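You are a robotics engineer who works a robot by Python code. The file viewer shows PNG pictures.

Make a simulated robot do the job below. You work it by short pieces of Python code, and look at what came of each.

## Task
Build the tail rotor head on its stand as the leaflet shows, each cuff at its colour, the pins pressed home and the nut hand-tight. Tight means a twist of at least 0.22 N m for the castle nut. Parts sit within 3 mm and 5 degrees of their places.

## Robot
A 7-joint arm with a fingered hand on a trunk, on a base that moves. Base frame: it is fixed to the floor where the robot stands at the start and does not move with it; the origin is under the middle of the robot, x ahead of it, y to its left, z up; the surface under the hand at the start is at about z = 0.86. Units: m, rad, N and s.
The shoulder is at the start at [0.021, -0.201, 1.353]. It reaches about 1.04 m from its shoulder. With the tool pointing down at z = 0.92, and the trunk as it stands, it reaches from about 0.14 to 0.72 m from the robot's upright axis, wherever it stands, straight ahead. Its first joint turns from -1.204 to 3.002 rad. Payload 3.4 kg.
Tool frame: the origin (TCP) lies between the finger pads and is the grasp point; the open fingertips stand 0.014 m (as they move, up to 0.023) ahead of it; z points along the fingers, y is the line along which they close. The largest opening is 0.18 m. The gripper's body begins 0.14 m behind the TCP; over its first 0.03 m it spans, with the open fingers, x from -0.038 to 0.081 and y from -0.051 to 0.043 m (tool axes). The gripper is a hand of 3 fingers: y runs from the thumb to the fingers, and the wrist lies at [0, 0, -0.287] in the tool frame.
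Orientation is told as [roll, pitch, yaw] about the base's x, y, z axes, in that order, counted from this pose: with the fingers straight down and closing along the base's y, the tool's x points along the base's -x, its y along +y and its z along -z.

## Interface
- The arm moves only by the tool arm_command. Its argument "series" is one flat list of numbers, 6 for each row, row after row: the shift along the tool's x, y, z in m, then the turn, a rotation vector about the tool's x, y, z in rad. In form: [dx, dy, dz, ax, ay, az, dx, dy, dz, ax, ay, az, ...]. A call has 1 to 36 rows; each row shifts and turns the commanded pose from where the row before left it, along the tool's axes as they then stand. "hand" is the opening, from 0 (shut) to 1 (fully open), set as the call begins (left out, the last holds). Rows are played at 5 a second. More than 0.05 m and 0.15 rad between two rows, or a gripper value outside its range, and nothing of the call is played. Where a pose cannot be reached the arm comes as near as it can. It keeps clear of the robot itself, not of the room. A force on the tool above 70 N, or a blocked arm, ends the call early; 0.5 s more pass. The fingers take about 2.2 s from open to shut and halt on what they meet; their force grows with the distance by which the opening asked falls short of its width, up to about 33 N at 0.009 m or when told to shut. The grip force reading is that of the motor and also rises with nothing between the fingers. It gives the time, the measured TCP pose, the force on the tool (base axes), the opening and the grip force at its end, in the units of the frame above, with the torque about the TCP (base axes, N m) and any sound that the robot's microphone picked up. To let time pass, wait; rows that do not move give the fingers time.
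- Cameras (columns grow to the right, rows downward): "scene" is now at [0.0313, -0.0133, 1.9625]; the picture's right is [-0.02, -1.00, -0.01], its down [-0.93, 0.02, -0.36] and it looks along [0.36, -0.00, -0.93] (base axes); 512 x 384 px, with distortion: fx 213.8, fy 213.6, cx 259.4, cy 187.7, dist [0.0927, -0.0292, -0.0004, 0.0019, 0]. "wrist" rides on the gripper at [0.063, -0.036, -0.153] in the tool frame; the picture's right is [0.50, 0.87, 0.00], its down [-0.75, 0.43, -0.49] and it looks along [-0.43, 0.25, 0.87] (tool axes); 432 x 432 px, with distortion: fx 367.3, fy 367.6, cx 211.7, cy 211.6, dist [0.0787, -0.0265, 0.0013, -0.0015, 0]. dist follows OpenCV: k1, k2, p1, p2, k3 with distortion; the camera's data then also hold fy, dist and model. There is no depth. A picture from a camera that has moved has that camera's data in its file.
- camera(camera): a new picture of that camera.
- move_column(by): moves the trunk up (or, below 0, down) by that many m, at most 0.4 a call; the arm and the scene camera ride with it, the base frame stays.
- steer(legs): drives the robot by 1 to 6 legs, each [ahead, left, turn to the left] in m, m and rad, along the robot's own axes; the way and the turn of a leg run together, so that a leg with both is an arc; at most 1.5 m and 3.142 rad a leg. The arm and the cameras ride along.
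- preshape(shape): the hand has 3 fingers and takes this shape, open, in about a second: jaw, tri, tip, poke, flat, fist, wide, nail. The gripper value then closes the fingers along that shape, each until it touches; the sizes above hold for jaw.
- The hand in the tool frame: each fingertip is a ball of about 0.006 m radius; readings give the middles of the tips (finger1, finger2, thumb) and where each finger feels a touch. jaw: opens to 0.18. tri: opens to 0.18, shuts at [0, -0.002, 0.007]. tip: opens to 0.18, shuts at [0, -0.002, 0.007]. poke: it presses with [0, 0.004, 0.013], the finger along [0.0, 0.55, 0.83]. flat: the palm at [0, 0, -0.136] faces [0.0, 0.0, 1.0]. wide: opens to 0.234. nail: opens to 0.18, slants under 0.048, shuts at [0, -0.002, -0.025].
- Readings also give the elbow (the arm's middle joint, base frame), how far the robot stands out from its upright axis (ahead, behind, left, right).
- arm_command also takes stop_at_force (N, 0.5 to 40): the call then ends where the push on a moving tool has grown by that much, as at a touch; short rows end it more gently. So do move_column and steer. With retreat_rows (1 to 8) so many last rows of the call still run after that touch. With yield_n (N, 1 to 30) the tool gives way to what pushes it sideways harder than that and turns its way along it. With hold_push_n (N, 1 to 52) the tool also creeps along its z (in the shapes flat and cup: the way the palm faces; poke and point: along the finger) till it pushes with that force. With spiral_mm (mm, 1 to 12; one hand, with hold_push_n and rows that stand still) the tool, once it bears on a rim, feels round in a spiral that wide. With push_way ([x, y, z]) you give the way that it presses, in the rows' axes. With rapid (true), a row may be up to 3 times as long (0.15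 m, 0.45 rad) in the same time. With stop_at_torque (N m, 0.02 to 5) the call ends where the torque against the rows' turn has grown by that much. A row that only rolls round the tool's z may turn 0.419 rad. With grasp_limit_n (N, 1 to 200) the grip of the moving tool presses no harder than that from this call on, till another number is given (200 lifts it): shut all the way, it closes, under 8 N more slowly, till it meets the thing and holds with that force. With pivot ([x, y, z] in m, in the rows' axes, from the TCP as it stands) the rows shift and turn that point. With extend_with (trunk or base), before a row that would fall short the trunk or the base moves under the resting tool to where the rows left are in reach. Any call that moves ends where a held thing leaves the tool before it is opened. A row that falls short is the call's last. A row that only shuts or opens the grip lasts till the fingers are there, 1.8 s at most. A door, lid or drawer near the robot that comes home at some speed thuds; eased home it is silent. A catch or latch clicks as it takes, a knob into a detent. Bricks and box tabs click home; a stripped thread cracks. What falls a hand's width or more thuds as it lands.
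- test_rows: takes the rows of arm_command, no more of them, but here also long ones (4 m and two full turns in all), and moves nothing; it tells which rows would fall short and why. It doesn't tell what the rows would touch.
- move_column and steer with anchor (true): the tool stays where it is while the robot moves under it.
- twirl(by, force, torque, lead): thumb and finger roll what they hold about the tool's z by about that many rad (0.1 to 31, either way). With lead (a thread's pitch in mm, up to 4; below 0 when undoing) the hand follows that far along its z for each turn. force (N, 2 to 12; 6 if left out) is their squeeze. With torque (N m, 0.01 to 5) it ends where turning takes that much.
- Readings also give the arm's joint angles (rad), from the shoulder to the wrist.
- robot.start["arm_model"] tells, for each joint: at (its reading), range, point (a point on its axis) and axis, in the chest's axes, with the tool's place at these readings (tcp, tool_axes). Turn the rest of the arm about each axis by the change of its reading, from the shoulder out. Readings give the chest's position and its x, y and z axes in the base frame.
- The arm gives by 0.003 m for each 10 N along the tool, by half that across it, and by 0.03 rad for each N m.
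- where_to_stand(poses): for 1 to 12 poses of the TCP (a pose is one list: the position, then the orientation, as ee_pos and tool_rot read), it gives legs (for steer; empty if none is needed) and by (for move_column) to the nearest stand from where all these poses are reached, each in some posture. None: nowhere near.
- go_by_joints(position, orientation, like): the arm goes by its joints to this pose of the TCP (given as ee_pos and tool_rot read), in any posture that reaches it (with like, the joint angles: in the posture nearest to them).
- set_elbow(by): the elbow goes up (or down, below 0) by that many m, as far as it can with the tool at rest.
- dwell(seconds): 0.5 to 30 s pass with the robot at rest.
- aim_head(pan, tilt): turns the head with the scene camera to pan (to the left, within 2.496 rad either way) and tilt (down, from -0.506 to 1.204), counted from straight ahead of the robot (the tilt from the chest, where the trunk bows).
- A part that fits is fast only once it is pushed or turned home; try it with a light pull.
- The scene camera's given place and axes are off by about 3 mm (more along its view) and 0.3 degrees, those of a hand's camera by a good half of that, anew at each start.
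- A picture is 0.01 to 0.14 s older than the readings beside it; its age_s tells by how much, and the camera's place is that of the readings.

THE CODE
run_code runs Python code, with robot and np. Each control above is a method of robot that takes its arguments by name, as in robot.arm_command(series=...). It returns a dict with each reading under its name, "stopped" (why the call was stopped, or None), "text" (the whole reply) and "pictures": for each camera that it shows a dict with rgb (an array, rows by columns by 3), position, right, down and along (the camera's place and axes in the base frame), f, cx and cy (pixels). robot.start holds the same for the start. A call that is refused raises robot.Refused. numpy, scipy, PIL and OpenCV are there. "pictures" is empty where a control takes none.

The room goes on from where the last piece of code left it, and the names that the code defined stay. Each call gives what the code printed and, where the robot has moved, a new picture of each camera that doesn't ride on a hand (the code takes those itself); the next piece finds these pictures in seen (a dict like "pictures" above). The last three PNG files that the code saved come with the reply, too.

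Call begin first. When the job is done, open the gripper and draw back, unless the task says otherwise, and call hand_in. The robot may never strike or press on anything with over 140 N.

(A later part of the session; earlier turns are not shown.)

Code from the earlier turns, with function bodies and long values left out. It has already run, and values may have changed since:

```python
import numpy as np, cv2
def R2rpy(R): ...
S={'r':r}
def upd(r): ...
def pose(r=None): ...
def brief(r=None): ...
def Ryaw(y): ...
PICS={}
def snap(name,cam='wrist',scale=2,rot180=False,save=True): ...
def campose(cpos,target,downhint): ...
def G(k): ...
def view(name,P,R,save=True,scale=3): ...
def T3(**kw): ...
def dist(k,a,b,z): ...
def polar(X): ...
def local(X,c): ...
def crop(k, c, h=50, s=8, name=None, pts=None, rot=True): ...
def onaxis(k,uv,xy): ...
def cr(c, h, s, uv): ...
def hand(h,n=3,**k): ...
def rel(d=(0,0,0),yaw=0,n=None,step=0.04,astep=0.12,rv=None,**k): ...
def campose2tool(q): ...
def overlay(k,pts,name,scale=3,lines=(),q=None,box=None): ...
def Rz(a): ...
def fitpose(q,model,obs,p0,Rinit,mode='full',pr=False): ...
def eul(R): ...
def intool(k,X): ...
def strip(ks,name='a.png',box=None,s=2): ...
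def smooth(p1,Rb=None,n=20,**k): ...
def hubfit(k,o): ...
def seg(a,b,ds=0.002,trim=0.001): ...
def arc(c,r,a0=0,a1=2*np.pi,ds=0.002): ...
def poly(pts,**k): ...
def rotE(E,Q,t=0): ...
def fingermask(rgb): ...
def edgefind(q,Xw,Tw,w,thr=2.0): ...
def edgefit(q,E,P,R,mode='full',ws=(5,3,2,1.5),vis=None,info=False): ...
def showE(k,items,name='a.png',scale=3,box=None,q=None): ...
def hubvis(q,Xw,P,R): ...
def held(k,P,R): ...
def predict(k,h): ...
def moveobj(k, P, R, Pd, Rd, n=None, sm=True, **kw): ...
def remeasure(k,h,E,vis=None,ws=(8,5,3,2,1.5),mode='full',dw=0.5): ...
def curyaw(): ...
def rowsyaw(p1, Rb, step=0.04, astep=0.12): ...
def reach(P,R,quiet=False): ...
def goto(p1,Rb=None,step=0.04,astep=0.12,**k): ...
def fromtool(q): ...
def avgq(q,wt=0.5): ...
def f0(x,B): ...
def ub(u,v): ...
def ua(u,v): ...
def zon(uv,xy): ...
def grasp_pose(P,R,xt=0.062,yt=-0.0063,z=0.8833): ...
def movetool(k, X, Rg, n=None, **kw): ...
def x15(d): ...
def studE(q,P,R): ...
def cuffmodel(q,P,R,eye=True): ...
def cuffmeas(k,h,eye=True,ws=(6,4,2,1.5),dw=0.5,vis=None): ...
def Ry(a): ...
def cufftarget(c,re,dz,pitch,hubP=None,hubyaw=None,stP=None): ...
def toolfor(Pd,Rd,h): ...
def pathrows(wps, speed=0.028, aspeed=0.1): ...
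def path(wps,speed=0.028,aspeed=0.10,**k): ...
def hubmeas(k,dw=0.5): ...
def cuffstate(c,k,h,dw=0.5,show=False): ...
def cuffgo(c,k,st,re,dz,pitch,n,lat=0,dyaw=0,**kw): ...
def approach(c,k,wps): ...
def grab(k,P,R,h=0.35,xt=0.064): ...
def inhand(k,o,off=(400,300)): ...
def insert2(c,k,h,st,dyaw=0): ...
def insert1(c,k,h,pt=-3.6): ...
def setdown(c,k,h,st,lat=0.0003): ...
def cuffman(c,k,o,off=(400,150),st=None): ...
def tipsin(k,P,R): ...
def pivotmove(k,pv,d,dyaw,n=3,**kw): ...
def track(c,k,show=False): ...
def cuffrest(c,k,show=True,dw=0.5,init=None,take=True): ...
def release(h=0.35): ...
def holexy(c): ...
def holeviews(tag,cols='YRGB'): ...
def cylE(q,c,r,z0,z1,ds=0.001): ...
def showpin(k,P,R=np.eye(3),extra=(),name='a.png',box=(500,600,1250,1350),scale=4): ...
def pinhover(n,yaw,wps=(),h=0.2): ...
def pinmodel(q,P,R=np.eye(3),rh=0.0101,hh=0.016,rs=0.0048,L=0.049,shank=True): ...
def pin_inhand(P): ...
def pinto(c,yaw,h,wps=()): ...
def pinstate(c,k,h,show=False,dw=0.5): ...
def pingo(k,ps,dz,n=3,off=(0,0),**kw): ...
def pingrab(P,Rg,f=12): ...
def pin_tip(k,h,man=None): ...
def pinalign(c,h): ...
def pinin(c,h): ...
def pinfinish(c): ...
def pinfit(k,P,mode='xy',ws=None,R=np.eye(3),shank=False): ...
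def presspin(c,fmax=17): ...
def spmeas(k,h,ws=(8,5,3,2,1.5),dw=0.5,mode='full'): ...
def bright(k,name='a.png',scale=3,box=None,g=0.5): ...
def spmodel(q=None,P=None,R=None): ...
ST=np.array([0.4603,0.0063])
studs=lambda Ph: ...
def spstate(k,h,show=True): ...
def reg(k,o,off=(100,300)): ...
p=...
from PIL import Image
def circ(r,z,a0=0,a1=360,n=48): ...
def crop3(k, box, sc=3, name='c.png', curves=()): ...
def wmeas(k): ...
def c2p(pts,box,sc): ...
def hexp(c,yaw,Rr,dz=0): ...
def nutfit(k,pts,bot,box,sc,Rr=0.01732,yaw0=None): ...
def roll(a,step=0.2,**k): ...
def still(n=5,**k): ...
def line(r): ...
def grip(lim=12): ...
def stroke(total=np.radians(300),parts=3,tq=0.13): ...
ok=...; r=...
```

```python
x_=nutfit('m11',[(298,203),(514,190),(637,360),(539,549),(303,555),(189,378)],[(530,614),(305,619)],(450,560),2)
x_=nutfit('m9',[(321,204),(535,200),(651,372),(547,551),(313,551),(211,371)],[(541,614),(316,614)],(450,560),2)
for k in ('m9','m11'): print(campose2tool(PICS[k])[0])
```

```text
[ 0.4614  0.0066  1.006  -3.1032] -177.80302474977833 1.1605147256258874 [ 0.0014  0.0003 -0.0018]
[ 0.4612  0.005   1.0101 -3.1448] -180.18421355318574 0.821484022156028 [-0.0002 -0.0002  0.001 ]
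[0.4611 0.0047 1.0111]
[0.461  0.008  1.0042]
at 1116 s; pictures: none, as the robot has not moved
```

```python
def screw(a,step=0.12,pitch=0.002,**k):
    n=max(1,int(np.ceil(abs(a)/step))); rows=np.zeros((n,6)); rows[:,5]=a/n; rows[:,2]=pitch*a/n/(2*np.pi)
    r=robot.arm_command(series=[float(v) for v in rows.ravel()],**k); upd(r); return r
def stroke2(total=np.radians(300),parts=4,tq=0.12):
    for i in range(parts):
        r=screw(total/parts,stop_at_torque=tq); st=r['stopped']
        if st: print(r['text'])
        r=robot.dwell(seconds=0.6); upd(r); line(r)
        if st: return False
    return True
r=rel((-0.0004,-0.0002,0.003),yaw=0.035,n=2); line(r)
r=grip(16); r=robot.dwell(seconds=1); upd(r); line(r); print(r['touch'])
ok=stroke2()
snap('m12',scale=3,rot180=True,save=False); crop3('m12',(450,560,880,1000),2,'b.png')
if ok:
    r=hand(0.28,3); r=roll(-np.radians(300),step=0.3); line(r)
    snap('m13',scale=3,rot180=True,save=False); crop3('m13',(450,560,880,1000),2,'c.png')
```

```text
t 1116.8 pos [0.4599, 0.005, 1.0074] rot [-0.002, -0.001, 2.134] F [0.9, 1.0, 0.2] T [-0.02, 0.03, 0.01] w 0.0515 0.0 stop None []
t 1121.0 pos [0.4609, 0.0058, 1.0076] rot [-0.002, -0.001, 2.132] F [1.16, 1.55, -0.28] T [0.0, 0.01, -0.02] w 0.0253 16.1 stop None []
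[[0.0133, 0.0078, 0.0069], [-0.0128, 0.0073, 0.006], [-0.0003, -0.0156, 0.0066]]
t 1124.4 pos [0.4609, 0.0058, 1.0073] rot [0.004, 0.002, 0.823] F [2.06, 1.02, 0.33] T [-0.01, -0.03, 0.01] w 0.0249 16.6 stop None []
t 1127.7 pos [0.461, 0.0056, 1.0072] rot [0.0, 0.001, -0.487] F [3.24, -0.21, -0.1] T [-0.05, -0.03, 0.01] w 0.0248 15.8 stop None []
t 1131.1 pos [0.4604, 0.0045, 1.0066] rot [0.001, -0.001, -1.8] F [3.59, -0.76, 0.1] T [0.01, 0.0, 0.04] w 0.0248 16.2 stop None []
t 1134.3 pos [0.4601, 0.0044, 1.0064] rot [-0.004, -0.002, -3.102] F [1.62, -0.59, -1.18] T [0.02, -0.03, 0.02] w 0.025 15.8 stop None []
t 1140.3 pos [0.4607, 0.0043, 1.0086] rot [0.005, -0.001, 2.135] F [0.6, -0.3, -0.2] T [0.03, -0.01, -0.01] w 0.0509 0.1 stop None []
at 1140 s; pictures: scene, b.png, c.png
```

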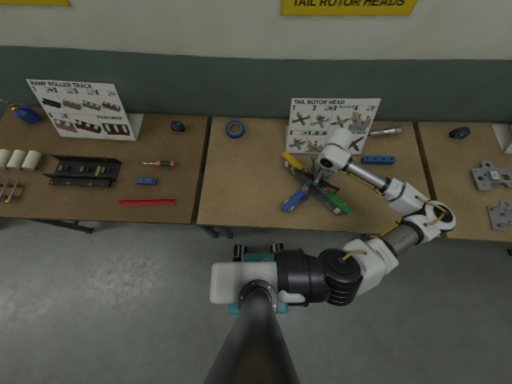

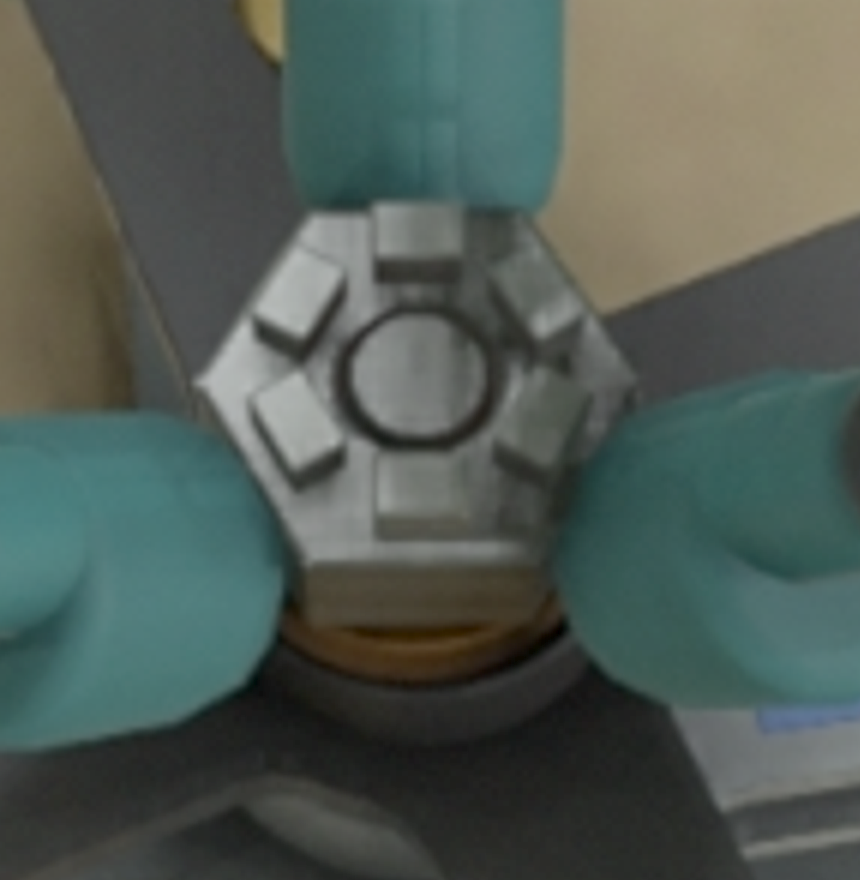

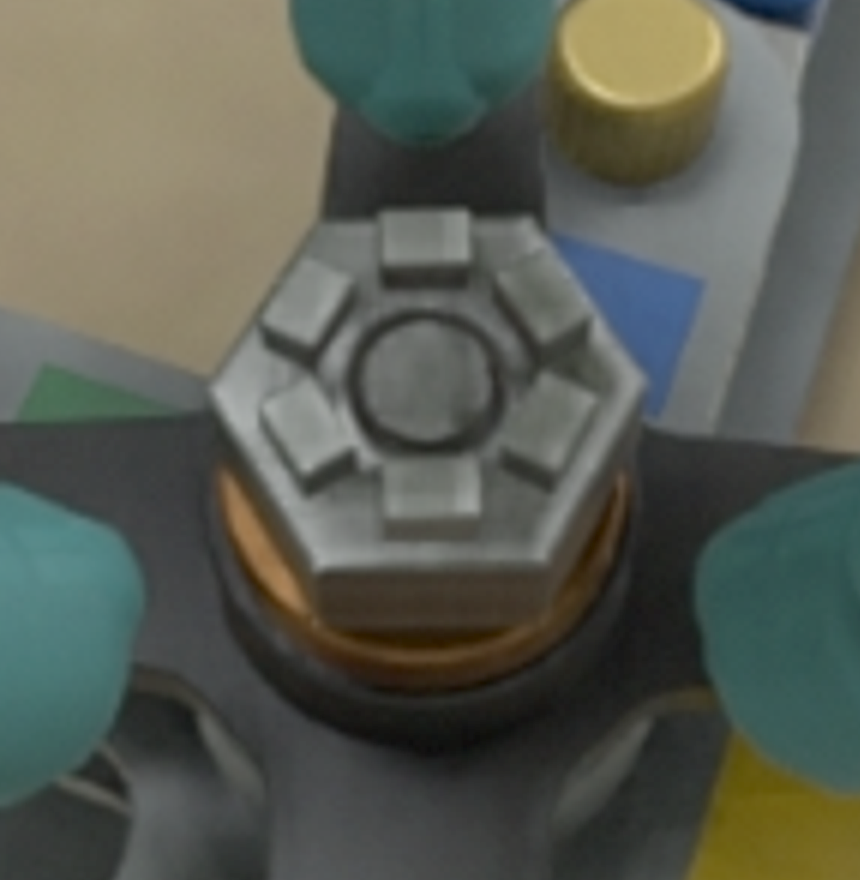

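```python
r=rel((0,0.0003,-0.003),n=3); line(r)
r=grip(16); r=robot.dwell(seconds=1); upd(r); line(r); print(r['touch'])
ok=stroke2()
snap('m14',scale=3,rot180=True,save=False); crop3('m14',(450,560,880,1000),2,'b.png')
if ok:
    r=hand(0.28,3); r=roll(-np.radians(300),step=0.3); line(r)
    snap('m15',scale=3,rot180=True,save=False); crop3('m15',(450,560,880,1000),2,'c.png')
```

```text
t 1141.0 pos [0.4608, 0.0051, 1.0068] rot [0.003, -0.003, 2.136] F [0.3, 0.3, 0.7] T [-0.02, -0.01, 0.0] w 0.0509 0.0 stop None []
t 1144.6 pos [0.4611, 0.0053, 1.0065] rot [0.003, -0.003, 2.136] F [0.63, 0.19, -0.25] T [0.02, 0.01, -0.02] w 0.0265 11.1 stop None []
[[0.0128, 0.0071, 0.0071], [-0.0138, 0.0066, 0.0073], [-0.0004, -0.0152, 0.0068]]
t 1147.9 pos [0.4606, 0.0049, 1.0049] rot [0.002, -0.002, 0.816] F [2.28, -1.65, -0.01] T [0.0, 0.03, 0.04] w 0.0276 16.0 stop None []
t 1151.3 pos [0.4607, 0.0048, 1.0047] rot [0.003, -0.004, -0.486] F [0.1, 0.42, 0.08] T [0.03, -0.01, -0.02] w 0.0279 10.9 stop None []
t 1154.6 pos [0.4606, 0.0052, 1.0045] rot [-0.001, -0.005, -1.793] F [1.7, 0.66, 0.32] T [0.04, -0.05, 0.06] w 0.0278 16.3 stop None []
t: 1157.7
ee_pos: [0.4611, 0.005, 1.0046]
tool_rot: [-0.003, -0.002, -2.791]
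force: [1.1, -0.5, -0.8]
ft_torque: [0.0, 0.0, 0.15]
grip_width: 0.0257
gripper_force: 16.3
shape: tip
fingertips: [[0.014, 0.0073, 0.006], [-0.0129, 0.0092, 0.0062], [0.0004, -0.0153, 0.0063]]
touch: [[0.0129, 0.0077, 0.0071], [-0.0129, 0.0075, 0.0072], [0.0008, -0.0154, 0.0062]]
joint angles: [0.792, 1.066, -0.838, 2.203, 1.293, -1.789, 2.187]
elbow: [0.1828, -0.2188, 1.2254]
joints allow a turn about the tool's z of: [0.873, -5.236]
trunk travel left (down, up): [-0.463, 0.079]
robot x, y, heading: [-0.0051, 0.3074, -0.0]
stands out: [0.532, 0.278, 0.26, 0.616]
chest position: [0.0034, 0.2978, 1.357]
chest axes: [[1.0, -0.0041, -0.0059], [0.0042, 1.0, 0.0056], [0.0058, -0.0056, 1.0]]
head pan, tilt: [-0.016, 1.201]
stopped in row 9: the torque grew by the amount asked; the commanded pose is now the measured one
t 1158.3 pos [0.4593, 0.0061, 1.0037] rot [-0.003, -0.002, -2.789] F [0.94, -0.56, 0.01] T [-0.03, 0.02, 0.15] w 0.0261 16.2 stop None []
at 1158 s; pictures: scene, b.png
```

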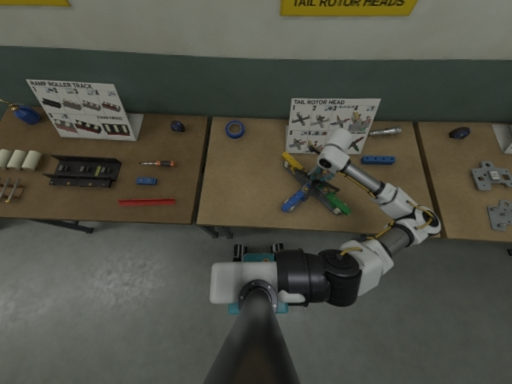

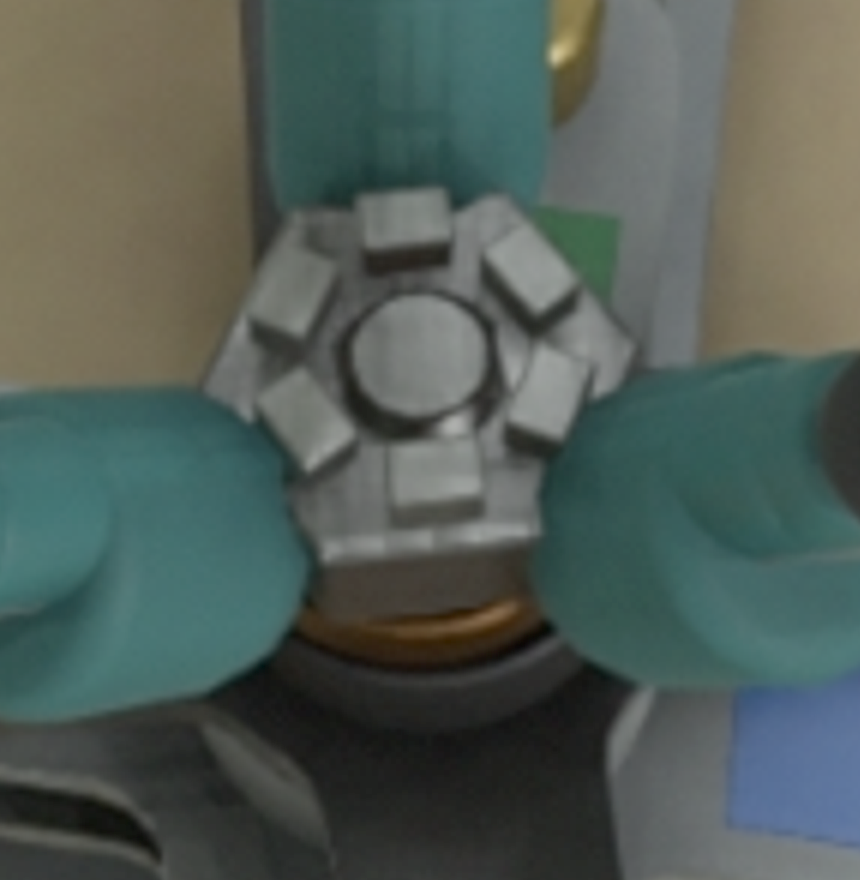

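```python
r=hand(0.28,3); line(r)
r=roll(-np.radians(180+5),step=0.3); line(r)
def tq(n=8):
    T=[];F=[]
    for i in range(n):
        r=robot.dwell(seconds=0.5); T.append(r['ft_torque']); F.append(r['mean force'])
    upd(r); T=np.array(T); print('t',r['t'],'yaw',r['tool_rot'][2],'z',r['ee_pos'][2],'T',T.mean(0).round(3),'Tz',T[:,2],'F',np.mean(F,0).round(1),'w',r['grip_width'],r['gripper_force']); return T[:,2].mean()
t0=tq(12)
snap('m16',scale=3,rot180=True,save=False); crop3('m16',(450,560,880,1000),2,'c.png')
```

```text
t 1160.0 pos [0.4602, 0.0038, 1.0043] rot [-0.002, -0.002, -2.794] F [0.32, -0.09, -0.29] T [0.0, -0.01, 0.03] w 0.0511 0.2 stop None []
t 1162.8 pos [0.4604, 0.0073, 1.0032] rot [0.006, -0.003, 0.44] F [-1.0, 0.2, 0.0] T [0.0, -0.03, -0.01] w 0.0511 0.1 stop None []
t 1168.9 yaw 0.438 z 1.0034 T [-0.001  0.009 -0.002] Tz [-0.04  0.    0.03  0.02 -0.01  0.   -0.02  0.02 -0.01  0.05 -0.06  0.  ] F [ 0.1  0.1 -0.1] w 0.0511 0.2
at 1169 s; pictures: scene, c.png
```

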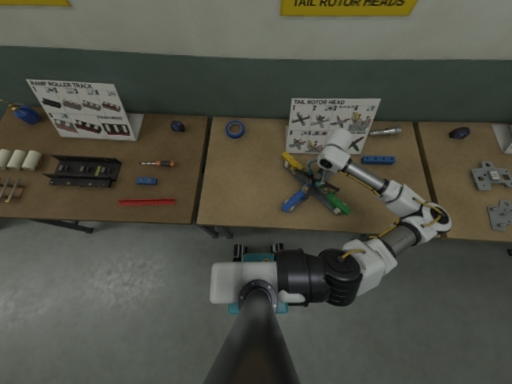

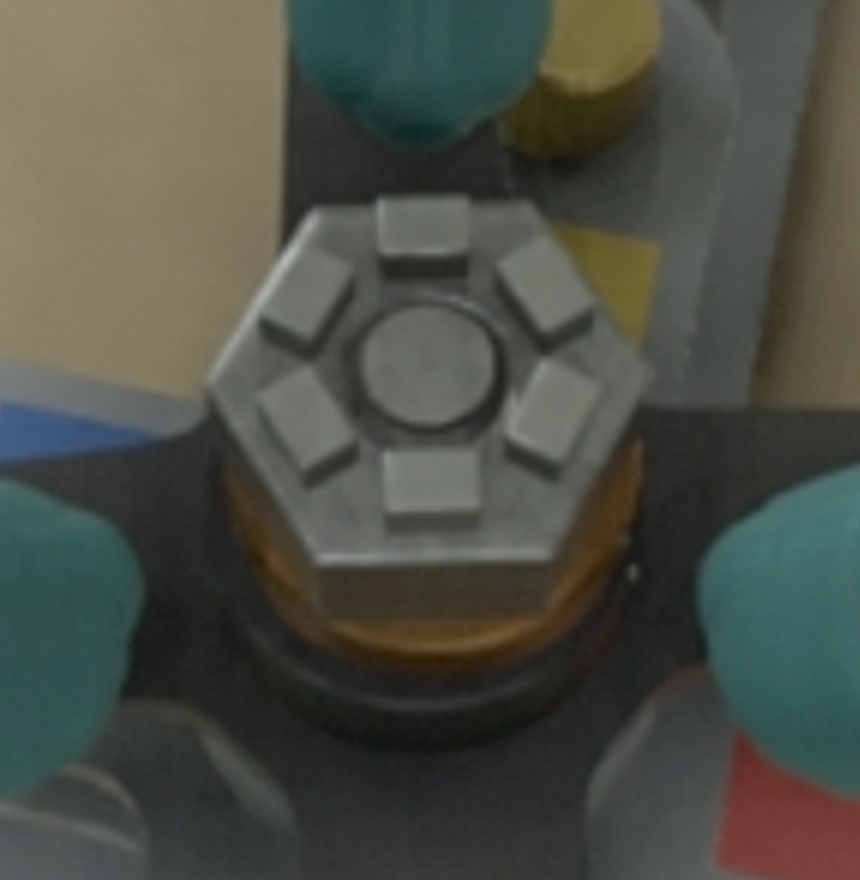

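```python
r=rel((0,-0.0004,0.0007),n=1)
r=grip(28); r=robot.dwell(seconds=1.5); upd(r); print(r['touch']); T=tq(6)
LOG=[]
for i in range(8):
    r=screw(0.04,step=0.02,pitch=0.0); 
    if r['stopped'] or 'sound' in r['text']: print(r['text'])
    T=tq(5); LOG.append((S['r']['tool_rot'][2],T))
    if T>0.24: break
snap('m17',scale=3,rot180=True,save=False); crop3('m17',(450,560,880,1000),2,'c.png')
```

```text
[[0.0124, 0.0068, 0.0064], [-0.0143, 0.0086, 0.0068], [0.0, -0.0149, 0.0055]]
t 1177.1 yaw 0.437 z 1.0044 T [ 0.017  0.005 -0.002] Tz [-0.01 -0.05  0.    0.02  0.05 -0.02] F [ 0.2 -1.9 -0.1] w 0.0278 27.9
t 1180.7 yaw 0.402 z 1.0043 T [0.008 0.056 0.094] Tz [0.07 0.1  0.09 0.09 0.12] F [-0.5 -2.1  0. ] w 0.0282 28.1
t 1184.0 yaw 0.368 z 1.0043 T [-0.012  0.046  0.196] Tz [0.21 0.18 0.17 0.18 0.24] F [-2.1 -3.2  0. ] w 0.0278 27.5
t 1187.6 yaw 0.328 z 1.0043 T [-0.006  0.056  0.24 ] Tz [0.25 0.2  0.24 0.28 0.23] F [-3.1 -3.6  0.1] w 0.0278 28.1
t 1191.2 yaw 0.282 z 1.0042 T [-0.026  0.044  0.27 ] Tz [0.27 0.28 0.27 0.27 0.26] F [-3.3 -3.7  0. ] w 0.0281 28.1
at 1191 s; pictures: scene, c.png
```

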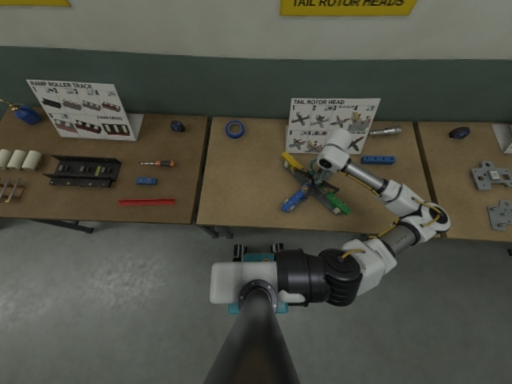

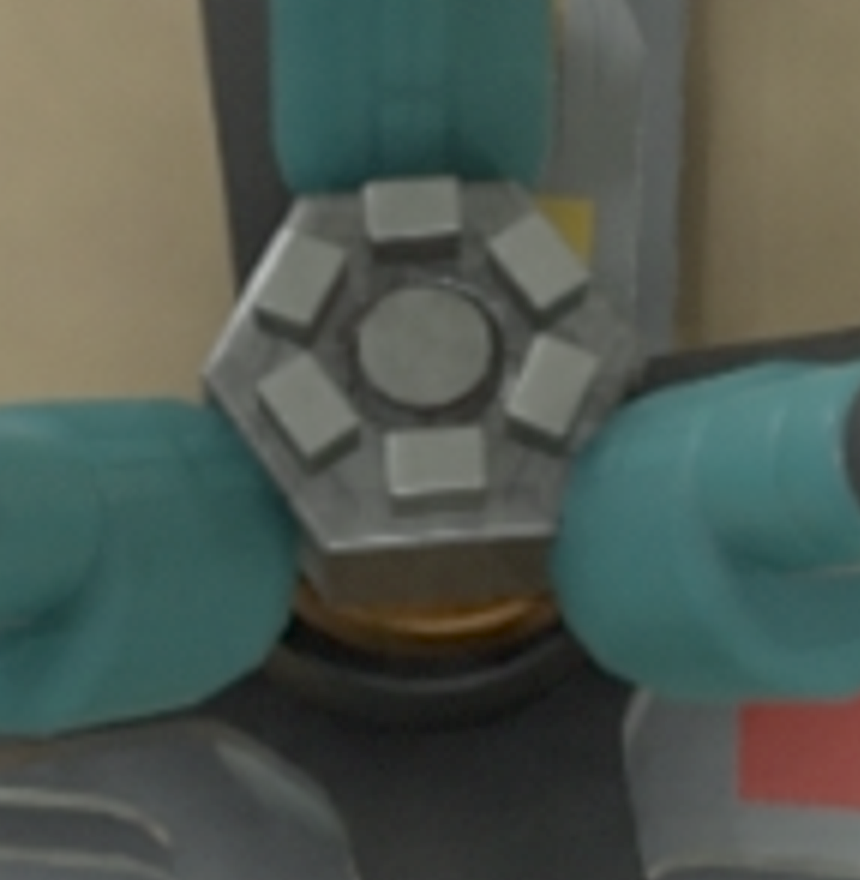

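```python
for i in range(3):
    r=screw(0.035,step=0.0175,pitch=0.0)
    if r['stopped'] or 'sound' in r['text']: print(r['text'])
    T=tq(8); LOG.append((S['r']['tool_rot'][2],T))
    if T>0.32: break
print(S['r']['text'])
snap('m18',scale=3,rot180=True,save=False); crop3('m18',(450,560,880,1000),2,'c.png')
```

```text
t 1196.3 yaw 0.25 z 1.0041 T [-0.019  0.032  0.3  ] Tz [0.34 0.31 0.34 0.3  0.27 0.31 0.28 0.25] F [-2.9 -3.5 -0.1] w 0.0279 28.2
t 1201.4 yaw 0.218 z 1.004 T [-0.006  0.029  0.3  ] Tz [0.32 0.26 0.3  0.31 0.32 0.3  0.28 0.31] F [-3.  -3.5  0. ] w 0.0279 28.2
t 1206.5 yaw 0.184 z 1.0041 T [-0.028  0.049  0.334] Tz [0.38 0.33 0.33 0.32 0.33 0.33 0.3  0.35] F [-3.2 -3.1  0.1] w 0.0279 28.4
t: 1206.5
ee_pos: [0.4583, 0.0054, 1.0041]
tool_rot: [0.002, -0.003, 0.184]
force: [-3.0, -3.3, 0.1]
mean force: [-2.96, -3.21, 0.06]
ft_torque: [0.0, 0.05, 0.35]
grip_width: 0.0279
gripper_force: 28.4
shape: tip
fingertips: [[0.015, 0.0076, 0.006], [-0.0156, 0.0098, 0.0052], [0.0002, -0.0179, 0.0053]]
touch: [[0.0116, 0.0068, 0.0073], [-0.0134, 0.008, 0.0061], [-0.0001, -0.0142, 0.0067]]
joint angles: [0.918, 1.117, -0.993, 2.208, 1.33, -1.71, -0.768]
elbow: [0.1809, -0.2286, 1.2518]
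trunk travel left (down, up): [-0.463, 0.079]
robot x, y, heading: [-0.0051, 0.3074, -0.0]
stands out: [0.52, 0.279, 0.26, 0.623]
chest position: [0.0027, 0.2975, 1.3565]
chest axes: [[1.0, -0.0042, -0.0054], [0.0042, 1.0, 0.0064], [0.0053, -0.0064, 1.0]]
head pan, tilt: [-0.016, 1.201]
at 1207 s; pictures: scene, c.png
```

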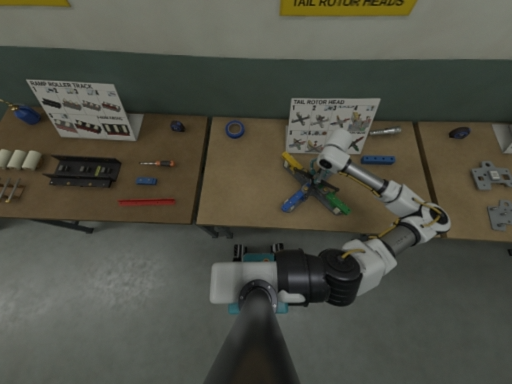

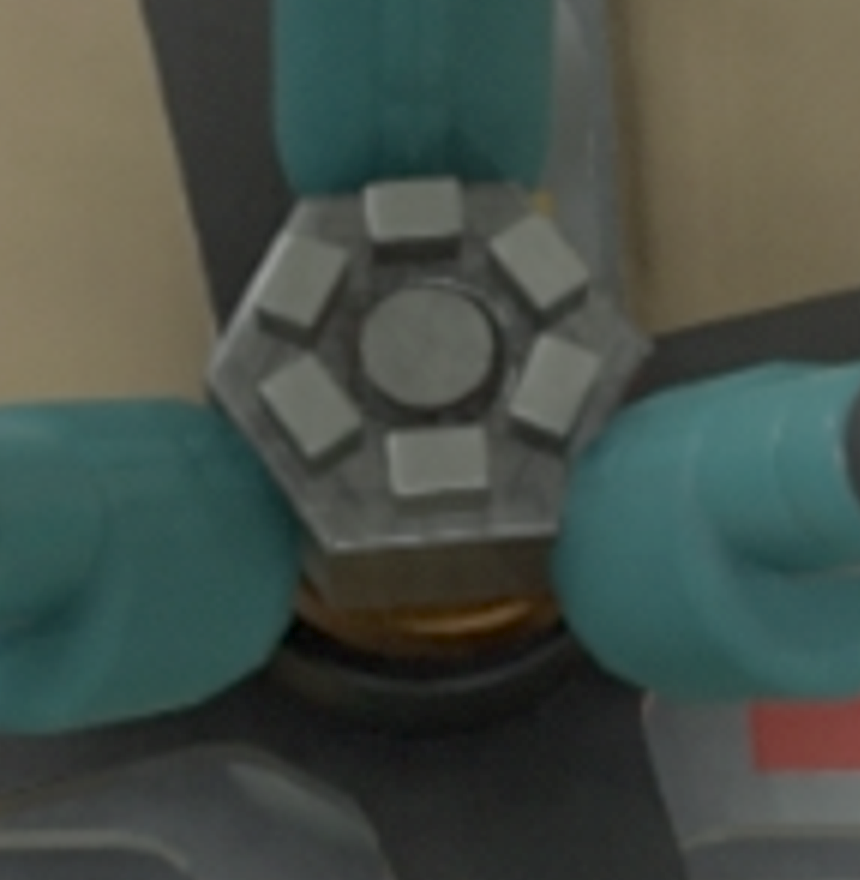

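```python
r=hand(0.32,3); line(r)
snap('m19',scale=3,rot180=True,save=False); crop3('m19',(450,560,880,1000),2,'b.png')
r=rel((0,0,0.06),n=6); line(r)
r=hand(1.0,3); line(r)
ok=path([(np.array([0.46,0.005,1.14]),Ryaw(0.0))],speed=0.02); brief()
snap('f0',scale=3,rot180=True)
```

```text
t 1209.1 pos [0.4582, 0.005, 1.0038] rot [0.006, -0.001, 0.196] F [0.0, -0.3, 0.26] T [0.01, -0.02, 0.0] w 0.0573 0.0 stop None []
t 1210.8 pos [0.4593, 0.0055, 1.0658] rot [0.0, 0.0, 0.172] F [0.3, -1.5, -0.3] T [-0.01, -0.01, 0.0] w 0.0573 0.0 stop None []
t 1212.7 pos [0.4595, 0.0055, 1.0657] rot [0.0, 0.0, 0.172] F [0.08, -0.08, 0.02] T [-0.02, -0.03, -0.01] w 0.1802 0.0 stop None []
t 1214.9 pos [0.4607, 0.0049, 1.1378] rot [0.002, -0.001, 0.0] F [-0.4, -0.1, -0.3] T [0.03, 0.01, 0.0] w 0.1802 gf 0.1 stop None
at 1215 s; pictures: scene, b.png, f0.png
```

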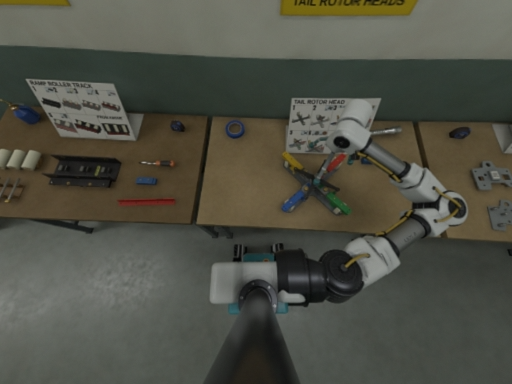

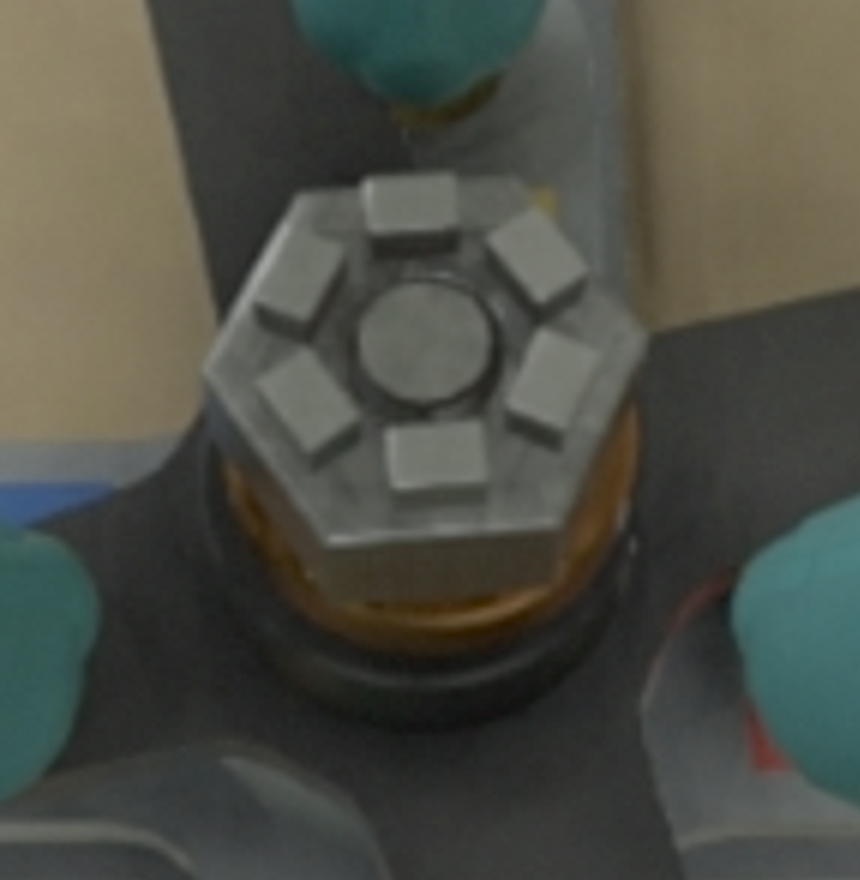

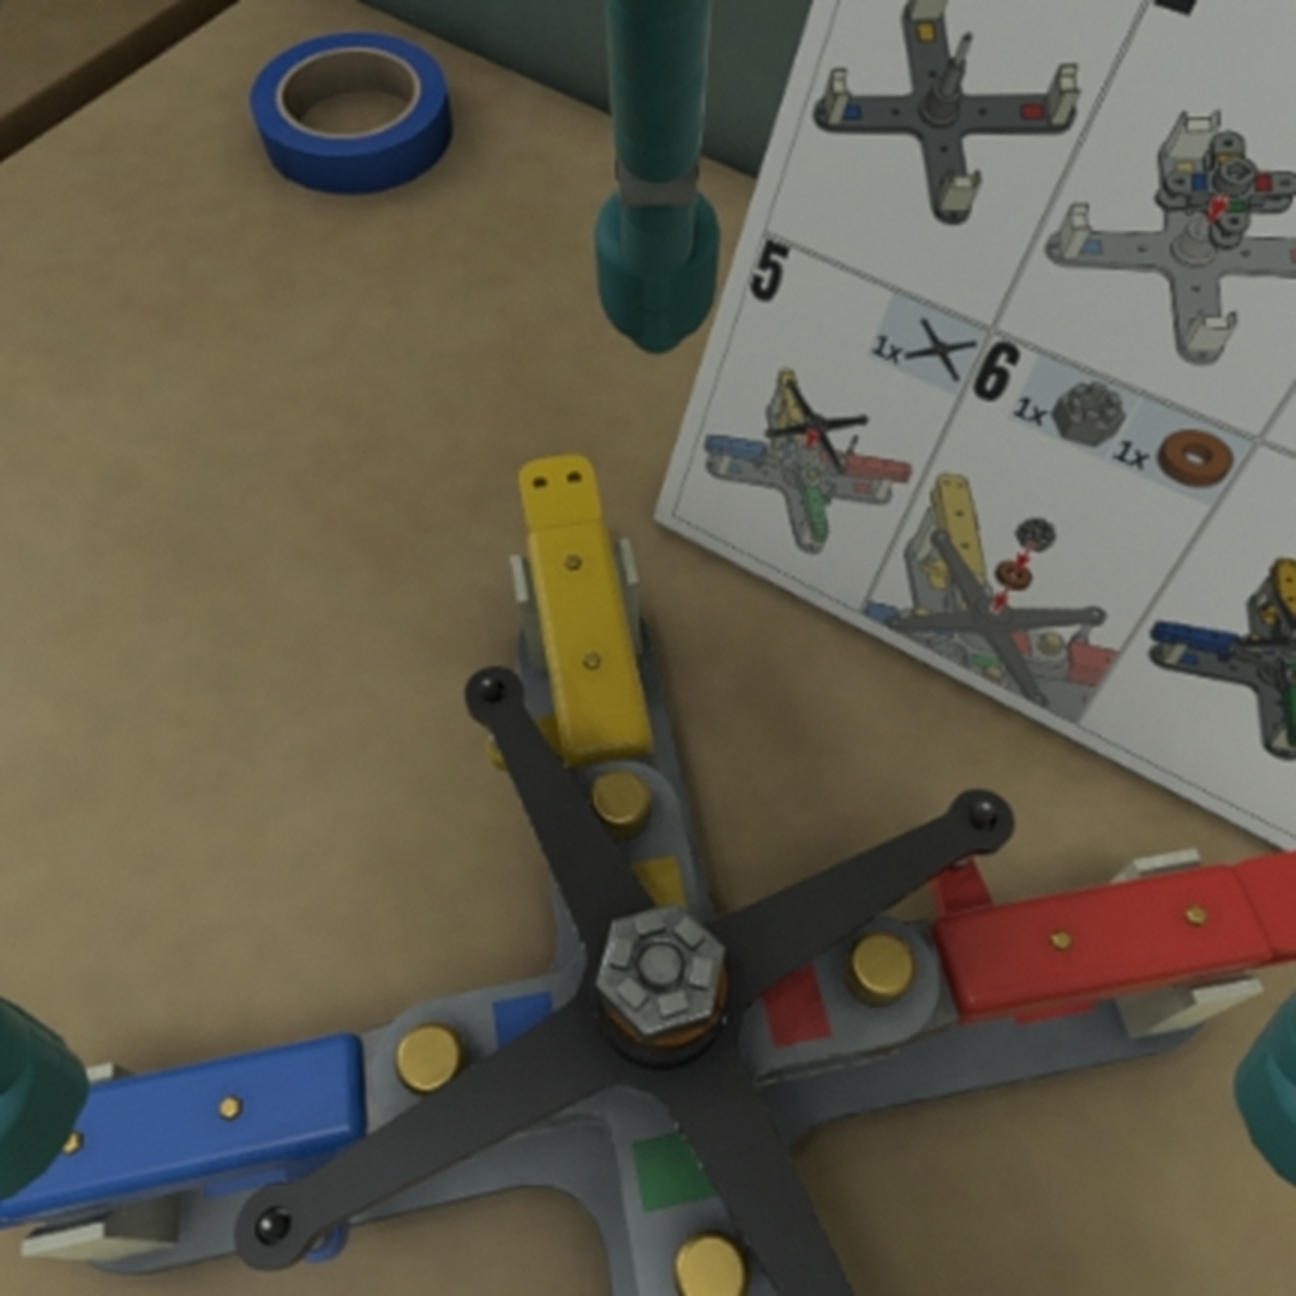

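```python
Ct=np.array([ST[0],ST[1],0.975])
p0,Rc=pose()
for az in (-120,-100,-86,-70,86,60):
  for el in (22,):
    a_,e_=np.radians(az),np.radians(el); dv=np.array([np.cos(e_)*np.cos(a_),np.cos(e_)*np.sin(a_),-np.sin(e_)])
    Pv,Rv=campose(Ct-0.38*dv,Ct,[0,0,1])
    box=np.array([[x,y,z] for x in(-0.09,0.09) for y in (-0.103,0.055) for z in (-0.187,0.014)])
    B=Pv+box@Rv.T
    print(az,el,Pv.round(3),R2rpy(Rv).round(2) if hasattr(R2rpy(Rv),'round') else R2rpy(Rv),'minz',B[:,2].min().round(3),'wrist',(Pv-0.287*Rv[:,2]).round(3), 'toolz',Rv[:,2].round(2))
    print('   ',reach(Pv,Rv))
```

```text
-120 22 [0.562 0.179 1.04 ] [ 0.38 -0.57 -2.73] minz 0.949 wrist [0.651 0.334 1.265] toolz [-0.31 -0.54 -0.78]
    True
-100 22 [0.497 0.203 1.04 ] [ 0.38 -0.57 -2.38] minz 0.949 wrist [0.527 0.379 1.265] toolz [-0.11 -0.61 -0.78]
    True
-86 22 [0.448 0.206 1.04 ] [ 0.38 -0.57 -2.14] minz 0.949 wrist [0.435 0.384 1.265] toolz [ 0.04 -0.62 -0.78]
    True
-70 22 [0.393 0.195 1.04 ] [ 0.38 -0.57 -1.86] minz 0.949 wrist [0.332 0.363 1.265] toolz [ 0.21 -0.58 -0.78]
would fall short: row 4, 5, 6, 7, 8 (row 4: joint 4, 6 at its end (1 is at the shoulder); short by 0.029 m and 0.244 rad; another posture of the arm reaches the last pose; with extend_with the robot looks for a place from which the rows are in reach)
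fingertips at the last pose, as now bent (base frame): [[0.459, 0.254, 1.005], [0.421, 0.12, 1.096], [0.302, 0.197, 1.005]]
    False
86 22 [ 0.445 -0.194  1.04 ] [ 0.38 -0.57  0.87] minz 0.949 wrist [ 0.433 -0.371  1.265] toolz [ 0.04  0.62 -0.78]
    True
60 22 [ 0.359 -0.166  1.04 ] [ 0.38 -0.57  0.41] minz 0.949 wrist [ 0.27  -0.321  1.265] toolz [ 0.31  0.54 -0.78]
    True
at 1215 s; pictures: scene
```

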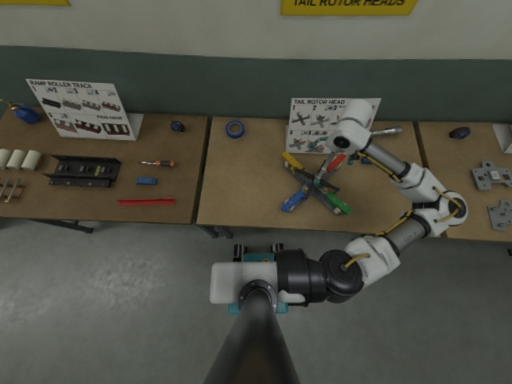

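```python
a_,e_=np.radians(-90),np.radians(20); dv=np.array([np.cos(e_)*np.cos(a_),np.cos(e_)*np.sin(a_),-np.sin(e_)])
Pv,Rv=campose(Ct-0.38*dv,Ct,[0,0,1]); print(Pv)
ok=path([(Pv+np.array([0,0,0.10]),Rv)],speed=0.025,aspeed=0.1); print(ok); print(S['r']['text'])
if ok and S['r']['elbow'][2]>1.15:
    ok=path([(Pv,Rv)],speed=0.015,stop_at_force=6); brief(); print(S['r']['elbow'])
    snap('f1',scale=3,rot180=True)
```

```text
[0.4619 0.2089 1.0333]
True
t: 1220.5
ee_pos: [0.4616, 0.209, 1.1347]
tool_rot: [0.408, -0.599, -2.222]
force: [0.0, -0.2, -0.4]
ft_torque: [-0.01, 0.0, 0.02]
grip_width: 0.1802
gripper_force: 0.1
shape: tip
fingertips: [[0.0829, 0.0476, 0.0079], [-0.0827, 0.049, 0.0075], [0.0002, -0.0971, 0.0084]]
joint angles: [2.053, 0.133, -2.047, 1.939, 1.932, -1.766, 2.115]
elbow: [0.3652, 0.082, 1.5191]
joints allow a turn about the tool's z of: [1.222, -5.061]
trunk travel left (down, up): [-0.463, 0.08]
robot x, y, heading: [-0.0051, 0.3074, -0.0]
stands out: [0.556, 0.275, 0.26, 0.302]
chest position: [0.0037, 0.305, 1.3552]
chest axes: [[1.0, -0.0042, -0.0064], [0.0042, 1.0, 0.0016], [0.0064, -0.0016, 1.0]]
head pan, tilt: [-0.016, 1.201]
t 1225.1 pos [0.4612, 0.2095, 1.0335] rot [0.398, -0.59, -2.215] F [-0.1, -0.4, -1.0] T [-0.01, -0.03, 0.0] w 0.1802 gf 0.1 stop None
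[0.3914, 0.0936, 1.4595]
at 1225 s; pictures: scene, f1.png
```

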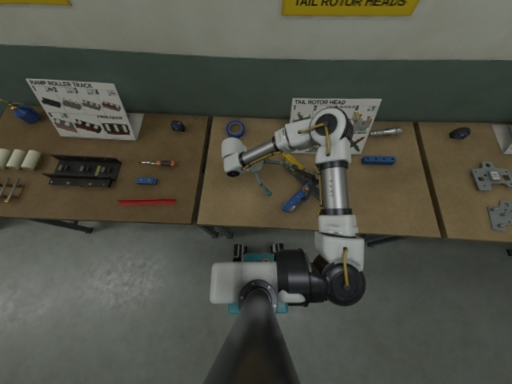

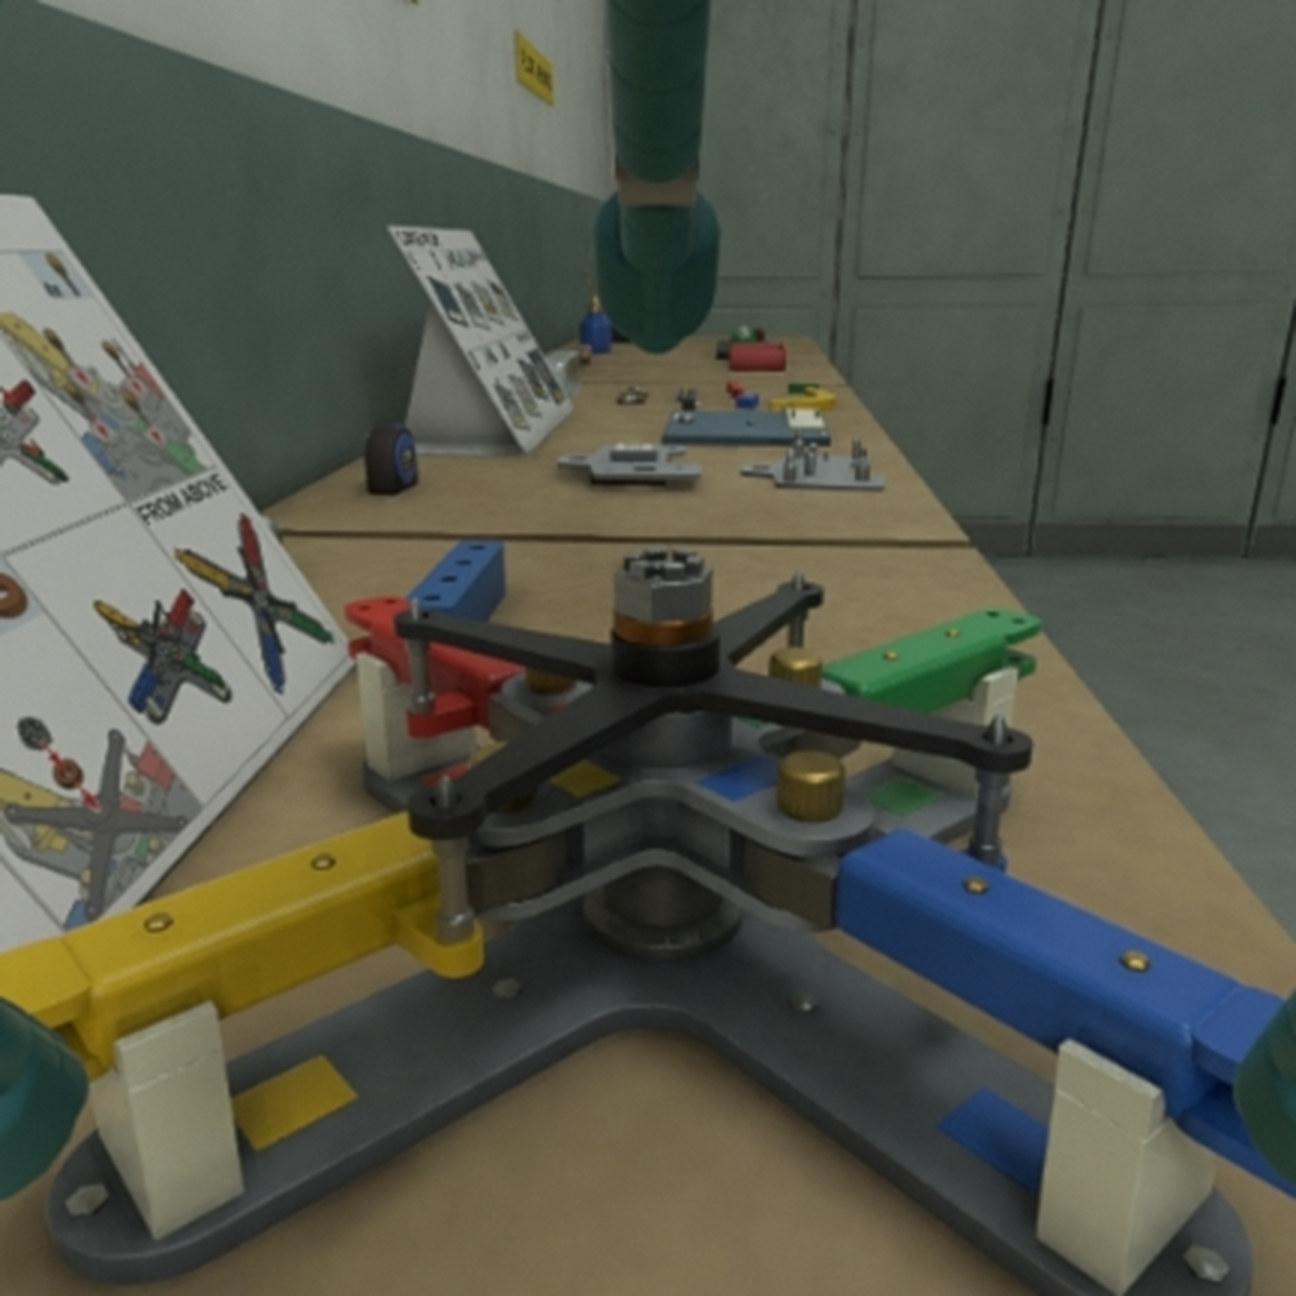

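```python
crop3('f1',(540,520,880,860),3,'c.png')
ok=path([(Pv+np.array([0,0.03,0.12]),Rv),(np.array([0.45,0.42,1.17]),Ryaw(-1.2))],speed=0.025,aspeed=0.1); print(ok); print(S['r']['text'])
r=robot.dwell(seconds=2); upd(r)
p=robot.camera(camera='scene')['pictures']['scene']
Image.fromarray(p['rgb'][80:260,190:450]).resize((1300,900),Image.BICUBIC).save('s.png')
```

```text
Traceback (most recent call last):
  File "code165", line 1, in <module>
    crop3('f1',(540,520,880,860),3,'c.png')
    ~~~~~^^^^^^^^^^^^^^^^^^^^^^^^^^^^^^^^^^
  File "code136", line 15, in crop3
    d=ImageDraw.Draw(im); qq=G(k)
                             ~^^^
  File "code12", line 3, in G
    def G(k): return corr(PICS[k],HE)
                     ~~~~^^^^^^^^^^^^
  File "code11", line 4, in corr
    q=dict(p);R=Rc(p);q['position']=np.array(p['position'])+R@x[:3];R2=R@Rot.from_rotvec(x[3:6]).as_matrix()
                ~~^^^
TypeError: 'numpy.ndarray' object is not callable
at 1225 s; pictures: none, as the robot has not moved
```

```python
im=Image.fromarray(PICS['f1']['rgb'][::-1,::-1]).crop((180,173,294,287)).resize((1026,1026),Image.BICUBIC)
Image.fromarray((255*(np.asarray(im)/255.)**0.7).astype(np.uint8)).save('c.png')
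ok=path([(Pv+np.array([0,0.03,0.12]),Rv),(np.array([0.45,0.42,1.17]),Ryaw(-1.2))],speed=0.025,aspeed=0.1); print(ok); print(S['r']['text'])
r=robot.dwell(seconds=2); upd(r)
p=robot.camera(camera='scene')['pictures']['scene']
Image.fromarray(p['rgb'][80:260,190:450]).resize((1300,900),Image.BICUBIC).save('s.png')
```

```text
True
t: 1230.0
ee_pos: [0.4521, 0.4206, 1.169]
tool_rot: [-0.005, -0.007, -1.208]
force: [-0.1, 0.3, 0.1]
ft_torque: [-0.04, 0.04, 0.0]
grip_width: 0.1802
gripper_force: 0.1
shape: tip
fingertips: [[0.0829, 0.0476, 0.0079], [-0.0827, 0.049, 0.0075], [0.0002, -0.0971, 0.0084]]
joint angles: [1.929, 0.187, -1.655, 1.878, 1.897, -1.463, 1.29]
elbow: [0.3793, 0.0631, 1.4849]
joints allow a turn about the tool's z of: [2.269, -4.363]
trunk travel left (down, up): [-0.463, 0.08]
robot x, y, heading: [-0.0051, 0.3074, -0.0]
stands out: [0.537, 0.275, 0.26, 0.305]
chest position: [0.0039, 0.3039, 1.357]
chest axes: [[1.0, -0.0042, -0.0063], [0.0042, 1.0, 0.002], [0.0062, -0.002, 1.0]]
head pan, tilt: [-0.016, 1.201]
at 1232 s; pictures: scene, c.png, s.png
```

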